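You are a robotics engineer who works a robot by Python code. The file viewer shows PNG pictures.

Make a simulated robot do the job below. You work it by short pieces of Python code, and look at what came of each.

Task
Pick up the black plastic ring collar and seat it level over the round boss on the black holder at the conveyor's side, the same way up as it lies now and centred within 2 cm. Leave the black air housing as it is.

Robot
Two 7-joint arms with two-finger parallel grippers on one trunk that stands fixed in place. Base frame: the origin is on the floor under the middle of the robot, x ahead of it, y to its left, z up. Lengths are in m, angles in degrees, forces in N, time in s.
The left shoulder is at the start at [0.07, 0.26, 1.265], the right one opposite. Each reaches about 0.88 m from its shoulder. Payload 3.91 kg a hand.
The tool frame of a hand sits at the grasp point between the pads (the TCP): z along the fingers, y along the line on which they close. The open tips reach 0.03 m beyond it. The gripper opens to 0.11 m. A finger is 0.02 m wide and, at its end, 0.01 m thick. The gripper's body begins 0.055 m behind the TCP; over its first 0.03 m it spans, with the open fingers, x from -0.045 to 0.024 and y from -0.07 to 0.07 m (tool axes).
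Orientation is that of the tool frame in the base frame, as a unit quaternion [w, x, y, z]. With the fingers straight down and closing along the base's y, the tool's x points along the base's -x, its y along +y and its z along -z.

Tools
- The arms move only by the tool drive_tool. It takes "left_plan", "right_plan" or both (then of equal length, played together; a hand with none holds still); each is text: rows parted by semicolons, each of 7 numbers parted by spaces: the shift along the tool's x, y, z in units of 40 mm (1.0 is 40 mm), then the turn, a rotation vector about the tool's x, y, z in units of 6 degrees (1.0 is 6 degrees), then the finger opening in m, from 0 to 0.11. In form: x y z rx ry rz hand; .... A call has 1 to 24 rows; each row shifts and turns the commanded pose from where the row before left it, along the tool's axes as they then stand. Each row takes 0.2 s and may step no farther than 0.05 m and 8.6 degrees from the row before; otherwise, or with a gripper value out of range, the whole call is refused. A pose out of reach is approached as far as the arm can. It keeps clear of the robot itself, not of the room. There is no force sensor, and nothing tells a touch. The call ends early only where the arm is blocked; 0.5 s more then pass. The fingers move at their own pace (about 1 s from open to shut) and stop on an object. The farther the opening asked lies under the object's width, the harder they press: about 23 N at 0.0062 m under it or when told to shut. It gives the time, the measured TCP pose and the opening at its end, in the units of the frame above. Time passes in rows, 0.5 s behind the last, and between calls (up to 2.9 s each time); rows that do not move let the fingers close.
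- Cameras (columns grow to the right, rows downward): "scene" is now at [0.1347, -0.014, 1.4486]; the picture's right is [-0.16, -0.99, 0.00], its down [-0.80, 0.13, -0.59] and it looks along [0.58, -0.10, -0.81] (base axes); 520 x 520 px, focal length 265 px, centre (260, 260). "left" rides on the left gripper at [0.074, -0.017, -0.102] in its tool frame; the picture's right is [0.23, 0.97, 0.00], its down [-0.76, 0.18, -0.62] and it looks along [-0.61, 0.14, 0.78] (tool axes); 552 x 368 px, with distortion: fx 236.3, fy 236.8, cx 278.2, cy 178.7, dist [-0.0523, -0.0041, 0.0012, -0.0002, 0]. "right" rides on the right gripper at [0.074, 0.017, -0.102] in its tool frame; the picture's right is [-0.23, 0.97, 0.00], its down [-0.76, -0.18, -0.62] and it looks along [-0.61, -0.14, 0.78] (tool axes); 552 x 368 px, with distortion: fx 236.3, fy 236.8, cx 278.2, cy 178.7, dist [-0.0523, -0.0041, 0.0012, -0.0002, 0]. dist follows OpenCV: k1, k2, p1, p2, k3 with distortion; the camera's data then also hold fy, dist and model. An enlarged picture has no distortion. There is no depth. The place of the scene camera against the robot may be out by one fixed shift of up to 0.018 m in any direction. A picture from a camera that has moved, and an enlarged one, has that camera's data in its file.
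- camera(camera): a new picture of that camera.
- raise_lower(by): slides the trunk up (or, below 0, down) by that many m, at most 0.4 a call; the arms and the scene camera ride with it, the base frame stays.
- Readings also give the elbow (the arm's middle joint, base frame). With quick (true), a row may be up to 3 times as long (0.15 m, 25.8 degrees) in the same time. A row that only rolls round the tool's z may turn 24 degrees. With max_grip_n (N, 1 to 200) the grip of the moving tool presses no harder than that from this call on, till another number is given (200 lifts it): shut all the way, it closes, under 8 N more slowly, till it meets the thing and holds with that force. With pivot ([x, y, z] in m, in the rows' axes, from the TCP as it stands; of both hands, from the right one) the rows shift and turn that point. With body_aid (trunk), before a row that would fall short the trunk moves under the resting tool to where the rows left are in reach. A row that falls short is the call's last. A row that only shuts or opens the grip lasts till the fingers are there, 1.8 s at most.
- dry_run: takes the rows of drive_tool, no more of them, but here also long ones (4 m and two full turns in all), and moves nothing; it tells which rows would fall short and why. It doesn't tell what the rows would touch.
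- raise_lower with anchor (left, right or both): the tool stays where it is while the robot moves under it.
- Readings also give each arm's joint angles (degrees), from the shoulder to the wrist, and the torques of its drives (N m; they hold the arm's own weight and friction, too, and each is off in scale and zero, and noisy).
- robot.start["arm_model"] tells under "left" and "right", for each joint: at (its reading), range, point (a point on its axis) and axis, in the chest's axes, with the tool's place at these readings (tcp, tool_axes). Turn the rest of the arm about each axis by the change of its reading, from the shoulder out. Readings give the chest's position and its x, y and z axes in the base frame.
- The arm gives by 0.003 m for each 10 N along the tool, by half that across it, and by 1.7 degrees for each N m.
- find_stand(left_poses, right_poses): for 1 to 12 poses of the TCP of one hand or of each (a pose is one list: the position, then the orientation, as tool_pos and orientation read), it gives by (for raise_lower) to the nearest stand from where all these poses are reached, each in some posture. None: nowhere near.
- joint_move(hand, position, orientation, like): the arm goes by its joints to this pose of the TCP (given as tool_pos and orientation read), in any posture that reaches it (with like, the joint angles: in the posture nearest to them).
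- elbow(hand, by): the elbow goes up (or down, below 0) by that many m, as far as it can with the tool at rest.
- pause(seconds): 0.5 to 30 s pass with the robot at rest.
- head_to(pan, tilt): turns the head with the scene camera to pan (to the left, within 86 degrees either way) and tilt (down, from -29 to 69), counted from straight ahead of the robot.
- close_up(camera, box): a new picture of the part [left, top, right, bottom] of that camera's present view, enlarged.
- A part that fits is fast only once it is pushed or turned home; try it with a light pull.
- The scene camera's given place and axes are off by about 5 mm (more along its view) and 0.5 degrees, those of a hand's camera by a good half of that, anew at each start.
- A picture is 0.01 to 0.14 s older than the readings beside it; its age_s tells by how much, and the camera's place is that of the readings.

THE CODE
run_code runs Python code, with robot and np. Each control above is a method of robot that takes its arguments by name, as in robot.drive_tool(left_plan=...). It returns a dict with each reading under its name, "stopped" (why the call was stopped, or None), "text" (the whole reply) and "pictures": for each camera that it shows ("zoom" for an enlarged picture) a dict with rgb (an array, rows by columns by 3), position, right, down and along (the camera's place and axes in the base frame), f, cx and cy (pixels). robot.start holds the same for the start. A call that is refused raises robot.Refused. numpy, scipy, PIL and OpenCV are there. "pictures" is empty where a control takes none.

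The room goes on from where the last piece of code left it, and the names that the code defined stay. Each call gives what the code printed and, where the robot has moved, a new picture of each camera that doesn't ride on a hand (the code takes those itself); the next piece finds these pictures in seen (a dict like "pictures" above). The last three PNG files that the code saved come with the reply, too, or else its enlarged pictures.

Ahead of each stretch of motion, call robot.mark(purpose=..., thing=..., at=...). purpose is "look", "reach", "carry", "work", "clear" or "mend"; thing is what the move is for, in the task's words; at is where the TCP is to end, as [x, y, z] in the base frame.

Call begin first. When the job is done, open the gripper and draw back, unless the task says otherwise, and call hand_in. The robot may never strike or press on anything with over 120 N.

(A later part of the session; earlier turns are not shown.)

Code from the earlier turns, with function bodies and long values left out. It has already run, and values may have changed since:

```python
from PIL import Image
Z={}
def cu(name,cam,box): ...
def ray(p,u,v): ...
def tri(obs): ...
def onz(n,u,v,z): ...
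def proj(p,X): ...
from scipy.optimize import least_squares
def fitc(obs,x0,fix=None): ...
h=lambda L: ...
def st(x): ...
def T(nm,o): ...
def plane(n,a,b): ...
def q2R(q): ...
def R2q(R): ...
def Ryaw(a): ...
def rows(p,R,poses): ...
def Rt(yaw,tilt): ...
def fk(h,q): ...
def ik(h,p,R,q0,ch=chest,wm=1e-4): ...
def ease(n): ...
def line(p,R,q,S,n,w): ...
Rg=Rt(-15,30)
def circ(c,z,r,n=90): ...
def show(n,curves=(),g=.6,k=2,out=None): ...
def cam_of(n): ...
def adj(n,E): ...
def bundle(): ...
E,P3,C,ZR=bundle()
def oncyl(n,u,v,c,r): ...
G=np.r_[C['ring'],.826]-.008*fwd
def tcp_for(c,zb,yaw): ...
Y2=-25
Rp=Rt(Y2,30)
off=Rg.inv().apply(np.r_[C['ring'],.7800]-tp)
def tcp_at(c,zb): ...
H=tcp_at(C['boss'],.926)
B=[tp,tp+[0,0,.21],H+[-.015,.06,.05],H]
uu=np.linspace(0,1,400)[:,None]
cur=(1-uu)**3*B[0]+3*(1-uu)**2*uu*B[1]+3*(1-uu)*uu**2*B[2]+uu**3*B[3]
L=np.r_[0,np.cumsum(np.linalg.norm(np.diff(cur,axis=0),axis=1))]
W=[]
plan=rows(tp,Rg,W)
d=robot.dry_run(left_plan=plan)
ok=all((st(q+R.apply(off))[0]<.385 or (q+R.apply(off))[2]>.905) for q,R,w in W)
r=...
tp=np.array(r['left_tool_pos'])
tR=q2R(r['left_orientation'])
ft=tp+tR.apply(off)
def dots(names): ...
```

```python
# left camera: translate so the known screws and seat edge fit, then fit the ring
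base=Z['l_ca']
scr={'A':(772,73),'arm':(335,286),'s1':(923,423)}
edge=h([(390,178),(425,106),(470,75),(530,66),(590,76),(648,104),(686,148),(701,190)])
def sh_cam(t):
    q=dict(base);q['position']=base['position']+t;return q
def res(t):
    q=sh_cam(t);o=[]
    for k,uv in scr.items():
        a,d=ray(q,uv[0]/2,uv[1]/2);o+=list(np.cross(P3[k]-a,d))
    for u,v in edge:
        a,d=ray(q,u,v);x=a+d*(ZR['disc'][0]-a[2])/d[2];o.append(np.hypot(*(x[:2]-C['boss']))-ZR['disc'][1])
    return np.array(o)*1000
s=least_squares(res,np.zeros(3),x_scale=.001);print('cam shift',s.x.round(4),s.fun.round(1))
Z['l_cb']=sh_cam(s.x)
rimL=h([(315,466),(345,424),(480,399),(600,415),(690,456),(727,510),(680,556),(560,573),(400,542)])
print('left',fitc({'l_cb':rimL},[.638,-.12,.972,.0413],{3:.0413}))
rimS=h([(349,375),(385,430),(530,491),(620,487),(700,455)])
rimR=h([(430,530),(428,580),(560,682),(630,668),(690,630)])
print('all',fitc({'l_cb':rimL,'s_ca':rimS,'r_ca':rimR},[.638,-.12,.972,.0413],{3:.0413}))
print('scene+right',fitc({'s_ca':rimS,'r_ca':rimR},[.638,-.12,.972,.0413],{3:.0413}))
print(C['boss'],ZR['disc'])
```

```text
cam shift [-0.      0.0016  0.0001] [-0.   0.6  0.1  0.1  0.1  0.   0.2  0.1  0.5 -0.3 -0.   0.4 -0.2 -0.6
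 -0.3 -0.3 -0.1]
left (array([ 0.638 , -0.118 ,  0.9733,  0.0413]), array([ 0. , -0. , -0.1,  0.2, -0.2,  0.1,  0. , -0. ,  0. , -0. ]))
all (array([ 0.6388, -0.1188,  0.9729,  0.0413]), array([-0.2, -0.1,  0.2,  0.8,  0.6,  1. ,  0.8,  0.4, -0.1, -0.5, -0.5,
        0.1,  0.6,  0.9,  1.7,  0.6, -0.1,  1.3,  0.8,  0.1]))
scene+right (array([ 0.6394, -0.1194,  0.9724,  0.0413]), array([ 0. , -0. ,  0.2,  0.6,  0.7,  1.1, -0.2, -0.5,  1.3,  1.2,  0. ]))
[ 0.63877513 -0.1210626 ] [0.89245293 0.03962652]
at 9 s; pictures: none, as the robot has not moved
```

```python
dxy=np.array([.0004,-.0025]);dz=-.0325
W=[]
for e,l in zip([.08,.27,.52,.74,.89,.97,1.],[.45,.9,1,1,1,1,1]):
    W.append((tp+np.r_[dxy*l,dz*e],Rp,.07))
robot.mark(purpose='carry',thing='black plastic ring collar',at=W[-1][0].round(4).tolist())
r=robot.drive_tool(left_plan=rows(tp,Rp,W));print(r['text'],W[-1][0])
cu('l_d','left',[140,0,440,260]);cu('r_d','right',[330,10,460,140]);cu('s_d','scene',[225,180,305,260])
ft=np.r_[C['boss'],ZR['disc'][0]]
for n in ['l_d','s_d','r_d']:
    Z[n+'a']=adj(n,E)
    show(n+'a',[(circ(ft,ft[2]+.048,.0413),(255,0,0)),(circ(ft,ft[2]+.0133,.0435),(0,255,255)),(circ(C['boss'],*ZR['disc']),(0,255,0)),dots(P3)],g=.45)
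```

```text
time: 10.4
left_tool_pos: [0.6318, -0.1199, 0.9398]
left_orientation: [0.253, 0.209, 0.943, -0.056]
left_width: 0.0842
left_joint angles: [89.2, -13.4, -110.9, 60.5, -52.3, -13.9, 139.8]
left_joint torques: [19.24, 0.81, 7.12, -2.74, 0.55, -0.38, 0.02]
left_elbow: [0.4273, 0.146, 1.2468]
right_tool_pos: [0.5656, -0.2828, 1.1763]
right_orientation: [0.0, 0.0, 1.0, -0.001]
right_width: 0.11
right_joint angles: [123.5, 29.0, -115.7, 86.5, -84.0, 29.3, 142.5]
right_joint torques: [21.22, -2.51, 6.69, -3.57, 0.05, -0.12, 0.17]
right_elbow: [0.3653, -0.4185, 1.4395]
left joints allow a turn about the tool's z of: [110.0, -120.0]
trunk travel left (down, up): [-0.775, 0.165]
chest position: [0.0007, -0.0006, 1.2621]
chest axes: [[1.0, 0.0, -0.0001], [0.0, 1.0, 0.0001], [0.0001, -0.0001, 1.0]]
head pan, tilt: [-9.4, 54.2] [ 0.6305 -0.1193  0.9391]
l_d (372, 552, 3) {'position': array([ 0.5202, -0.0858,  0.992 ]), 'right': array([ 0.2333,  0.9658, -0.1133]), 'down': array([0.3909, 0.0136, 0.9203]), 'along': array([ 0.8903, -0.259 , -0.3743]), 'f': 318.5, 'cx': 257.5, 'cy': 259.2, 'age_s': 0.015}
r_d (372, 552, 3) {'position': array([ 0.4932, -0.2669,  1.2796]), 'right': array([ 2.277e-01,  9.737e-01, -9.000e-04]), 'down': array([ 0.762 , -0.1777,  0.6226]), 'along': array([ 0.6062, -0.1425, -0.7825]), 'f': 611.5, 'cx': -46.2, 'cy': 472.7, 'age_s': 0.045}
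s_d (520, 520, 3) {'position': array([ 0.1346, -0.0141,  1.4449]), 'right': array([-1.633e-01, -9.866e-01, -1.000e-04]), 'down': array([-0.7999,  0.1325, -0.5853]), 'along': array([ 0.5775, -0.0955, -0.8108]), 'f': 1722.2, 'cx': 227.5, 'cy': 520.0, 'age_s': 0.032}
at 10 s; pictures: scene, l_da_o.png, s_da_o.png, r_da_o.png
```

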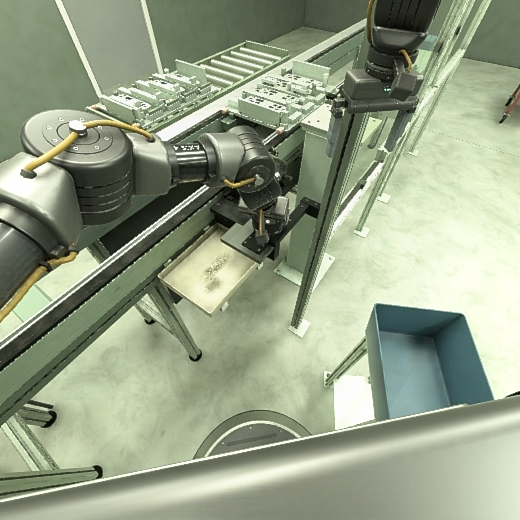

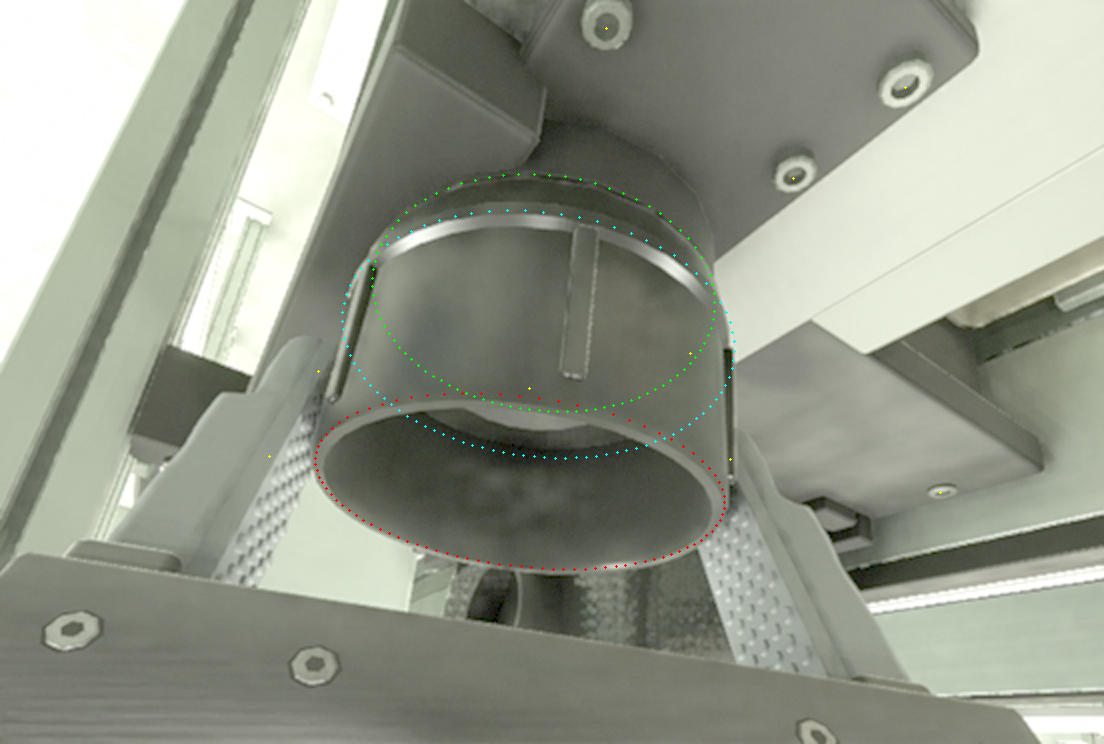

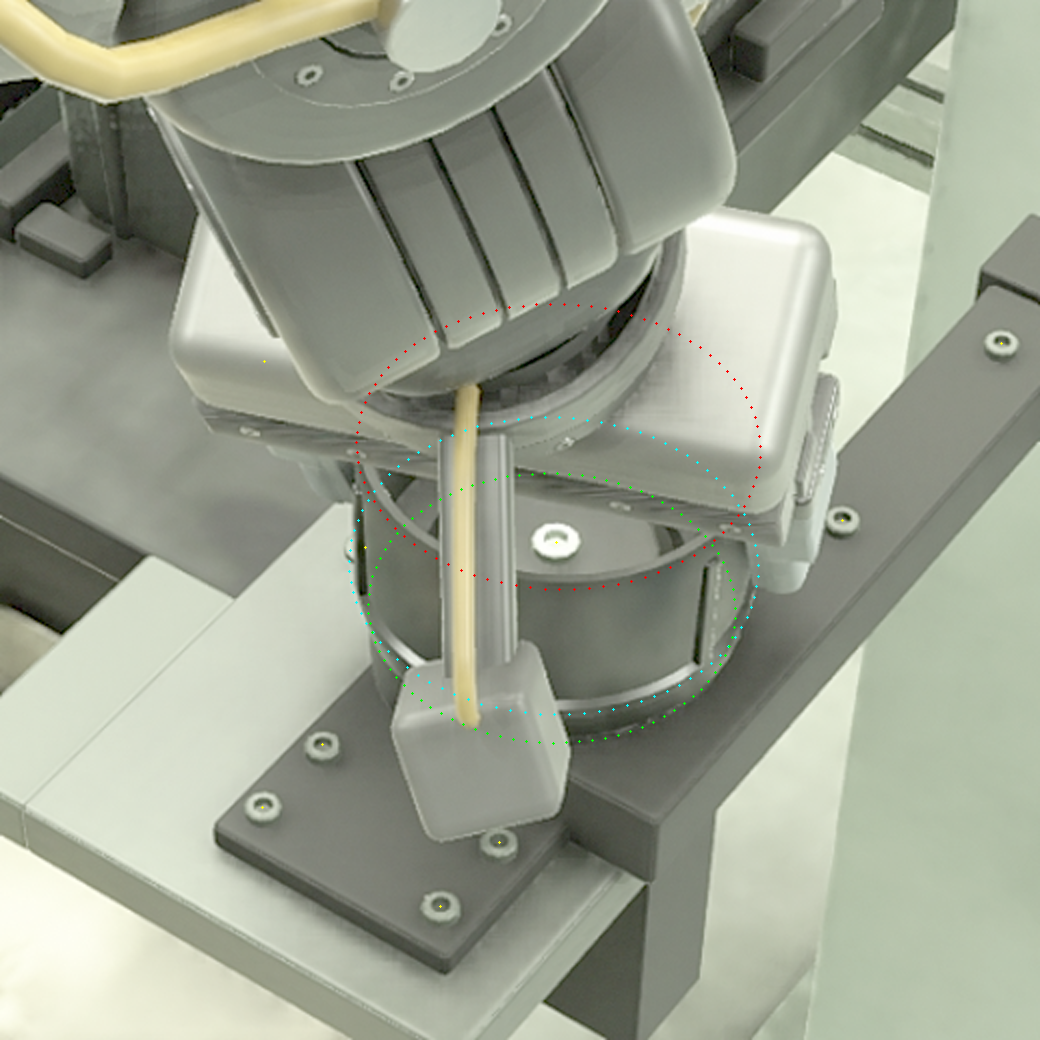

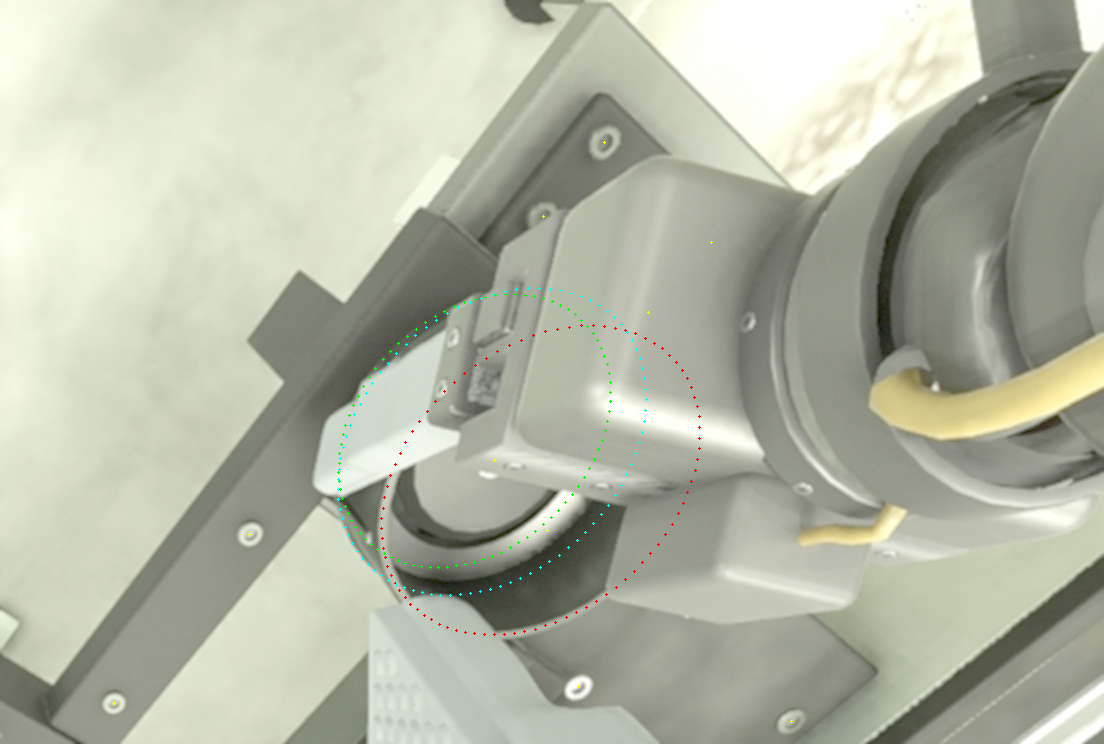

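```python
tp=np.array(r['left_tool_pos'])
a=tp+[0,0,-.001]
End=np.array([.555,-.03,1.06])
B=[a,a-.05*Rp.apply([0,0,1])+[0,0,.03],End+[.015,-.04,-.015],End]
cur=(1-uu)**3*B[0]+3*(1-uu)**2*uu*B[1]+3*(1-uu)*uu**2*B[2]+uu**3*B[3]
L=np.r_[0,np.cumsum(np.linalg.norm(np.diff(cur,axis=0),axis=1))]
Wb=[(np.array([np.interp(e*L[-1],L,cur[:,i]) for i in range(3)]),Rp,.11) for e in ease(9)]
for q,_,_ in Wb: print(Rp.inv().apply(q-a).round(4),(q-a).round(4))
d=robot.dry_run(left_plan=rows(tp,Rp,[(a,Rp,.07),(a,Rp,.11)]+Wb));print(d['text'])
if 'every row' in d['text']:
    robot.mark(purpose='clear',thing='black plastic ring collar',at=End.tolist())
    r=robot.drive_tool(left_plan=rows(tp,Rp,[(a,Rp,.07),(a,Rp,.11)]+Wb));print(r['text'])
    cu('l_e','left',[100,0,400,200]);cu('r_e','right',[330,10,460,140]);cu('s_e','scene',[230,185,300,255])
```

```text
[-0.0011  0.     -0.006 ] [-0.0018  0.0009  0.0057]
[-0.0032  0.0006 -0.0221] [-0.0072  0.004   0.0208]
[-0.0042  0.0025 -0.0456] [-0.0163  0.0104  0.0415]
[-0.0018  0.0069 -0.073 ] [-0.0287  0.0211  0.0641]
[ 0.0046  0.0144 -0.1007] [-0.0431  0.036   0.0849]
[ 0.0138  0.0245 -0.125 ] [-0.0571  0.0537  0.1014]
[ 0.0231  0.0357 -0.1435] [-0.0681  0.0712  0.1127]
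[ 0.03    0.0451 -0.1549] [-0.0747  0.0846  0.1191]
[ 0.0326  0.049  -0.1588] [-0.0768  0.0899  0.1212]
every row is in reach
time: 13.2
left_tool_pos: [0.5546, -0.0282, 1.0593]
left_orientation: [0.254, 0.209, 0.943, -0.057]
left_width: 0.1101
left_joint angles: [102.7, 4.1, -100.6, 100.6, -68.5, -17.9, 160.9]
left_joint torques: [18.29, 1.33, 8.66, -3.29, 0.44, -0.42, 0.07]
left_elbow: [0.4408, 0.257, 1.3419]
right_tool_pos: [0.5658, -0.2829, 1.1762]
right_orientation: [0.0, 0.0, 1.0, -0.001]
right_width: 0.11
right_joint angles: [123.3, 29.1, -115.7, 86.7, -83.9, 29.1, 142.6]
right_joint torques: [21.44, -2.87, 6.5, -3.44, -0.01, -0.11, 0.13]
right_elbow: [0.3656, -0.423, 1.4398]
left joints allow a turn about the tool's z of: [350.0, -10.0]
trunk travel left (down, up): [-0.775, 0.165]
chest position: [-0.0004, 0.0004, 1.2637]
chest axes: [[1.0, 0.0, -0.0003], [0.0, 1.0, 0.0001], [0.0003, -0.0001, 1.0]]
head pan, tilt: [-9.4, 54.2]
l_e (372, 552, 3) {'position': array([0.4432, 0.0054, 1.1106]), 'right': array([ 0.2328,  0.9657, -0.1149]), 'down': array([0.3901, 0.0154, 0.9207]), 'along': array([ 0.8909, -0.2591, -0.3731]), 'f': 404.5, 'cx': 331.2, 'cy': 333.5, 'age_s': 0.018}
r_e (372, 552, 3) {'position': array([ 0.4934, -0.2669,  1.2795]), 'right': array([ 2.277e-01,  9.737e-01, -8.000e-04]), 'down': array([ 0.7621, -0.1777,  0.6225]), 'along': array([ 0.6061, -0.1424, -0.7825]), 'f': 611.5, 'cx': -46.2, 'cy': 472.7, 'age_s': 0.048}
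s_e (520, 520, 3) {'position': array([ 0.1348, -0.0141,  1.4464]), 'right': array([-1.633e-01, -9.866e-01, -1.000e-04]), 'down': array([-0.8   ,  0.1325, -0.5852]), 'along': array([ 0.5773, -0.0955, -0.8109]), 'f': 1968.2, 'cx': 222.9, 'cy': 557.1, 'age_s': 0.034}
at 13 s; pictures: scene, l_e.png, r_e.png, s_e.png
```

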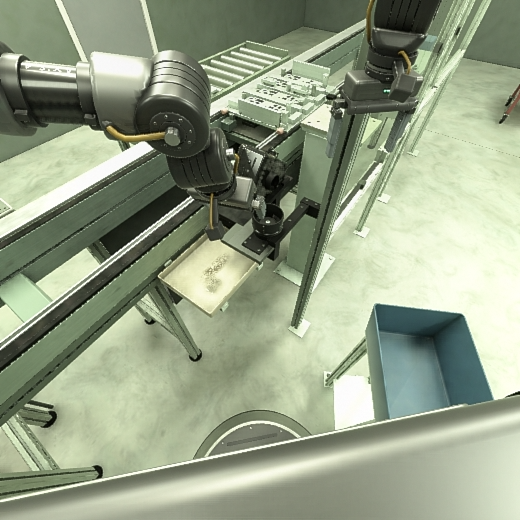

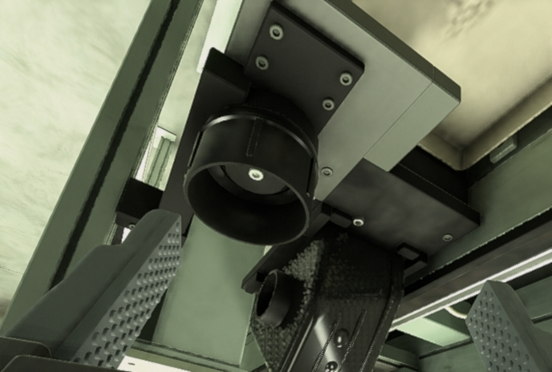

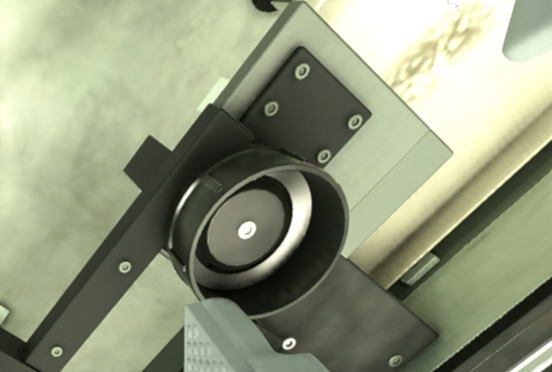

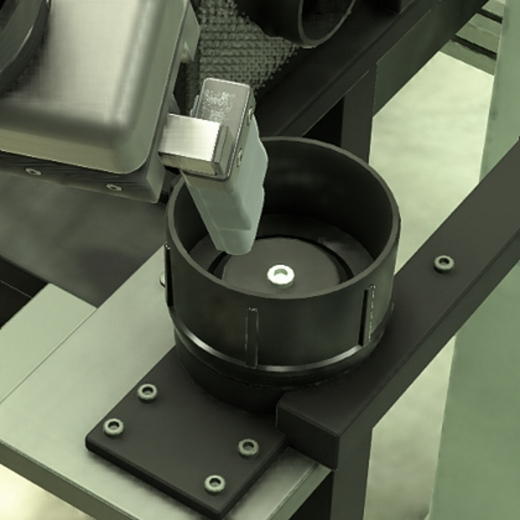

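```python
ft=np.r_[C['boss'],ZR['disc'][0]]
for n in ['s_e','r_e']:
    Z[n+'a']=adj(n,E)
    show(n+'a',[(circ(ft,ft[2]+.048,.0413),(255,0,0)),(circ(ft,ft[2]+.0133,.0435),(0,255,255)),dots(P3)],g=.5)
Z['l_ea']=adj('l_e',E)
print(fitc({'s_ea':[(167,212),(283,299),(400,218),(300,138)],'r_ea':[(188,275),(300,164),(349,222),(290,310)],'l_ea':[(183,190),(265,245),(311,212),(235,161)]},[.639,-.121,.94,.0413]),C['boss'],ft[2]+.048)
cu('r_house2','right',[270,110,450,230])
Image.fromarray(np.vstack([Z['r_house']['rgb'],Z['r_house2']['rgb']])).save('cmp.png')
```

```text
(array([ 0.6409, -0.1216,  0.9393,  0.0421]), array([-0.7, -1.4,  0.3, -0.2, -0.1,  0.5,  0.2,  1.3,  0.6, -1.2,  0.6,
        0.1])) [ 0.63877513 -0.1210626 ] 0.9404529259350768
r_house2 (372, 552, 3) {'position': array([ 0.4934, -0.2669,  1.2795]), 'right': array([ 2.277e-01,  9.737e-01, -8.000e-04]), 'down': array([ 0.7621, -0.1777,  0.6225]), 'along': array([ 0.6061, -0.1424, -0.7825]), 'f': 698.4, 'cx': 24.3, 'cy': 213.6, 'age_s': 0.048}
at 13 s; pictures: r_ea_o.png, r_house2.png, cmp.png
```

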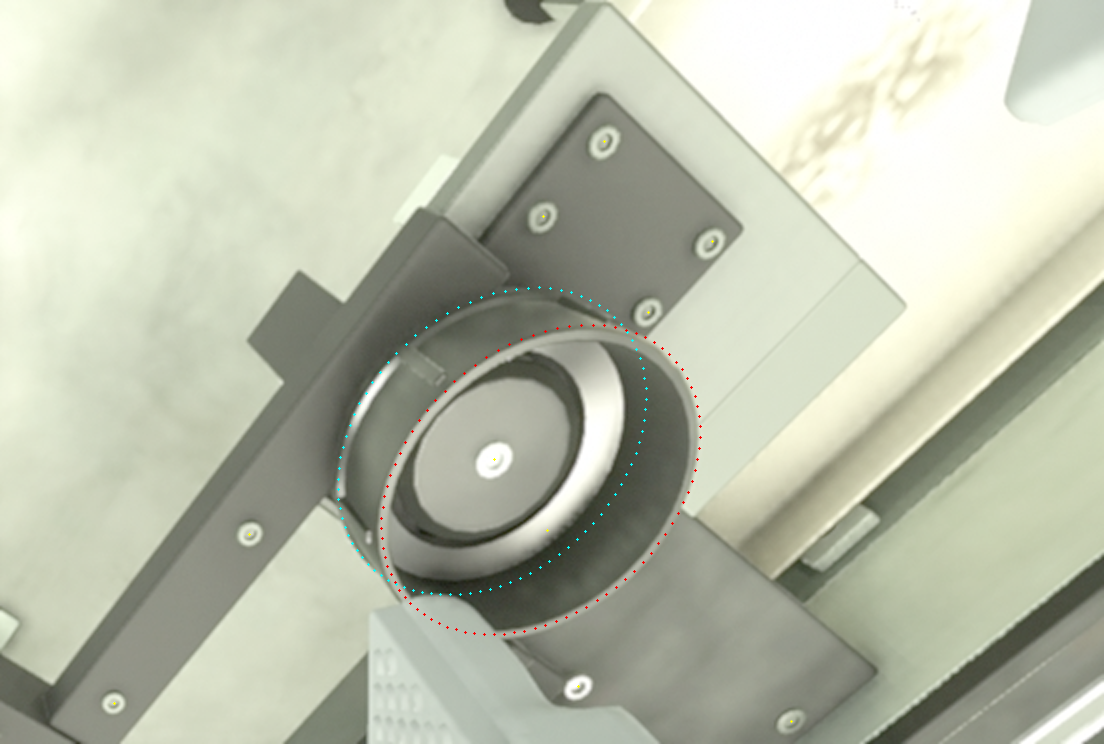

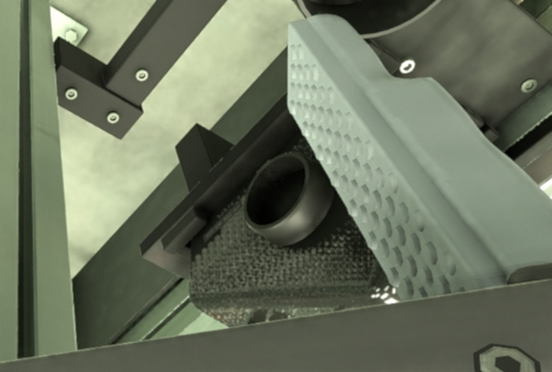

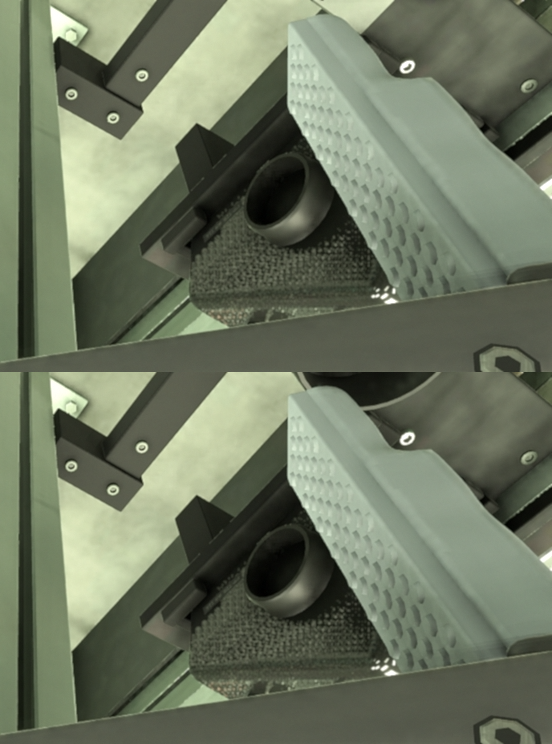

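Request:
hand_in()

```text
Handed in.
```

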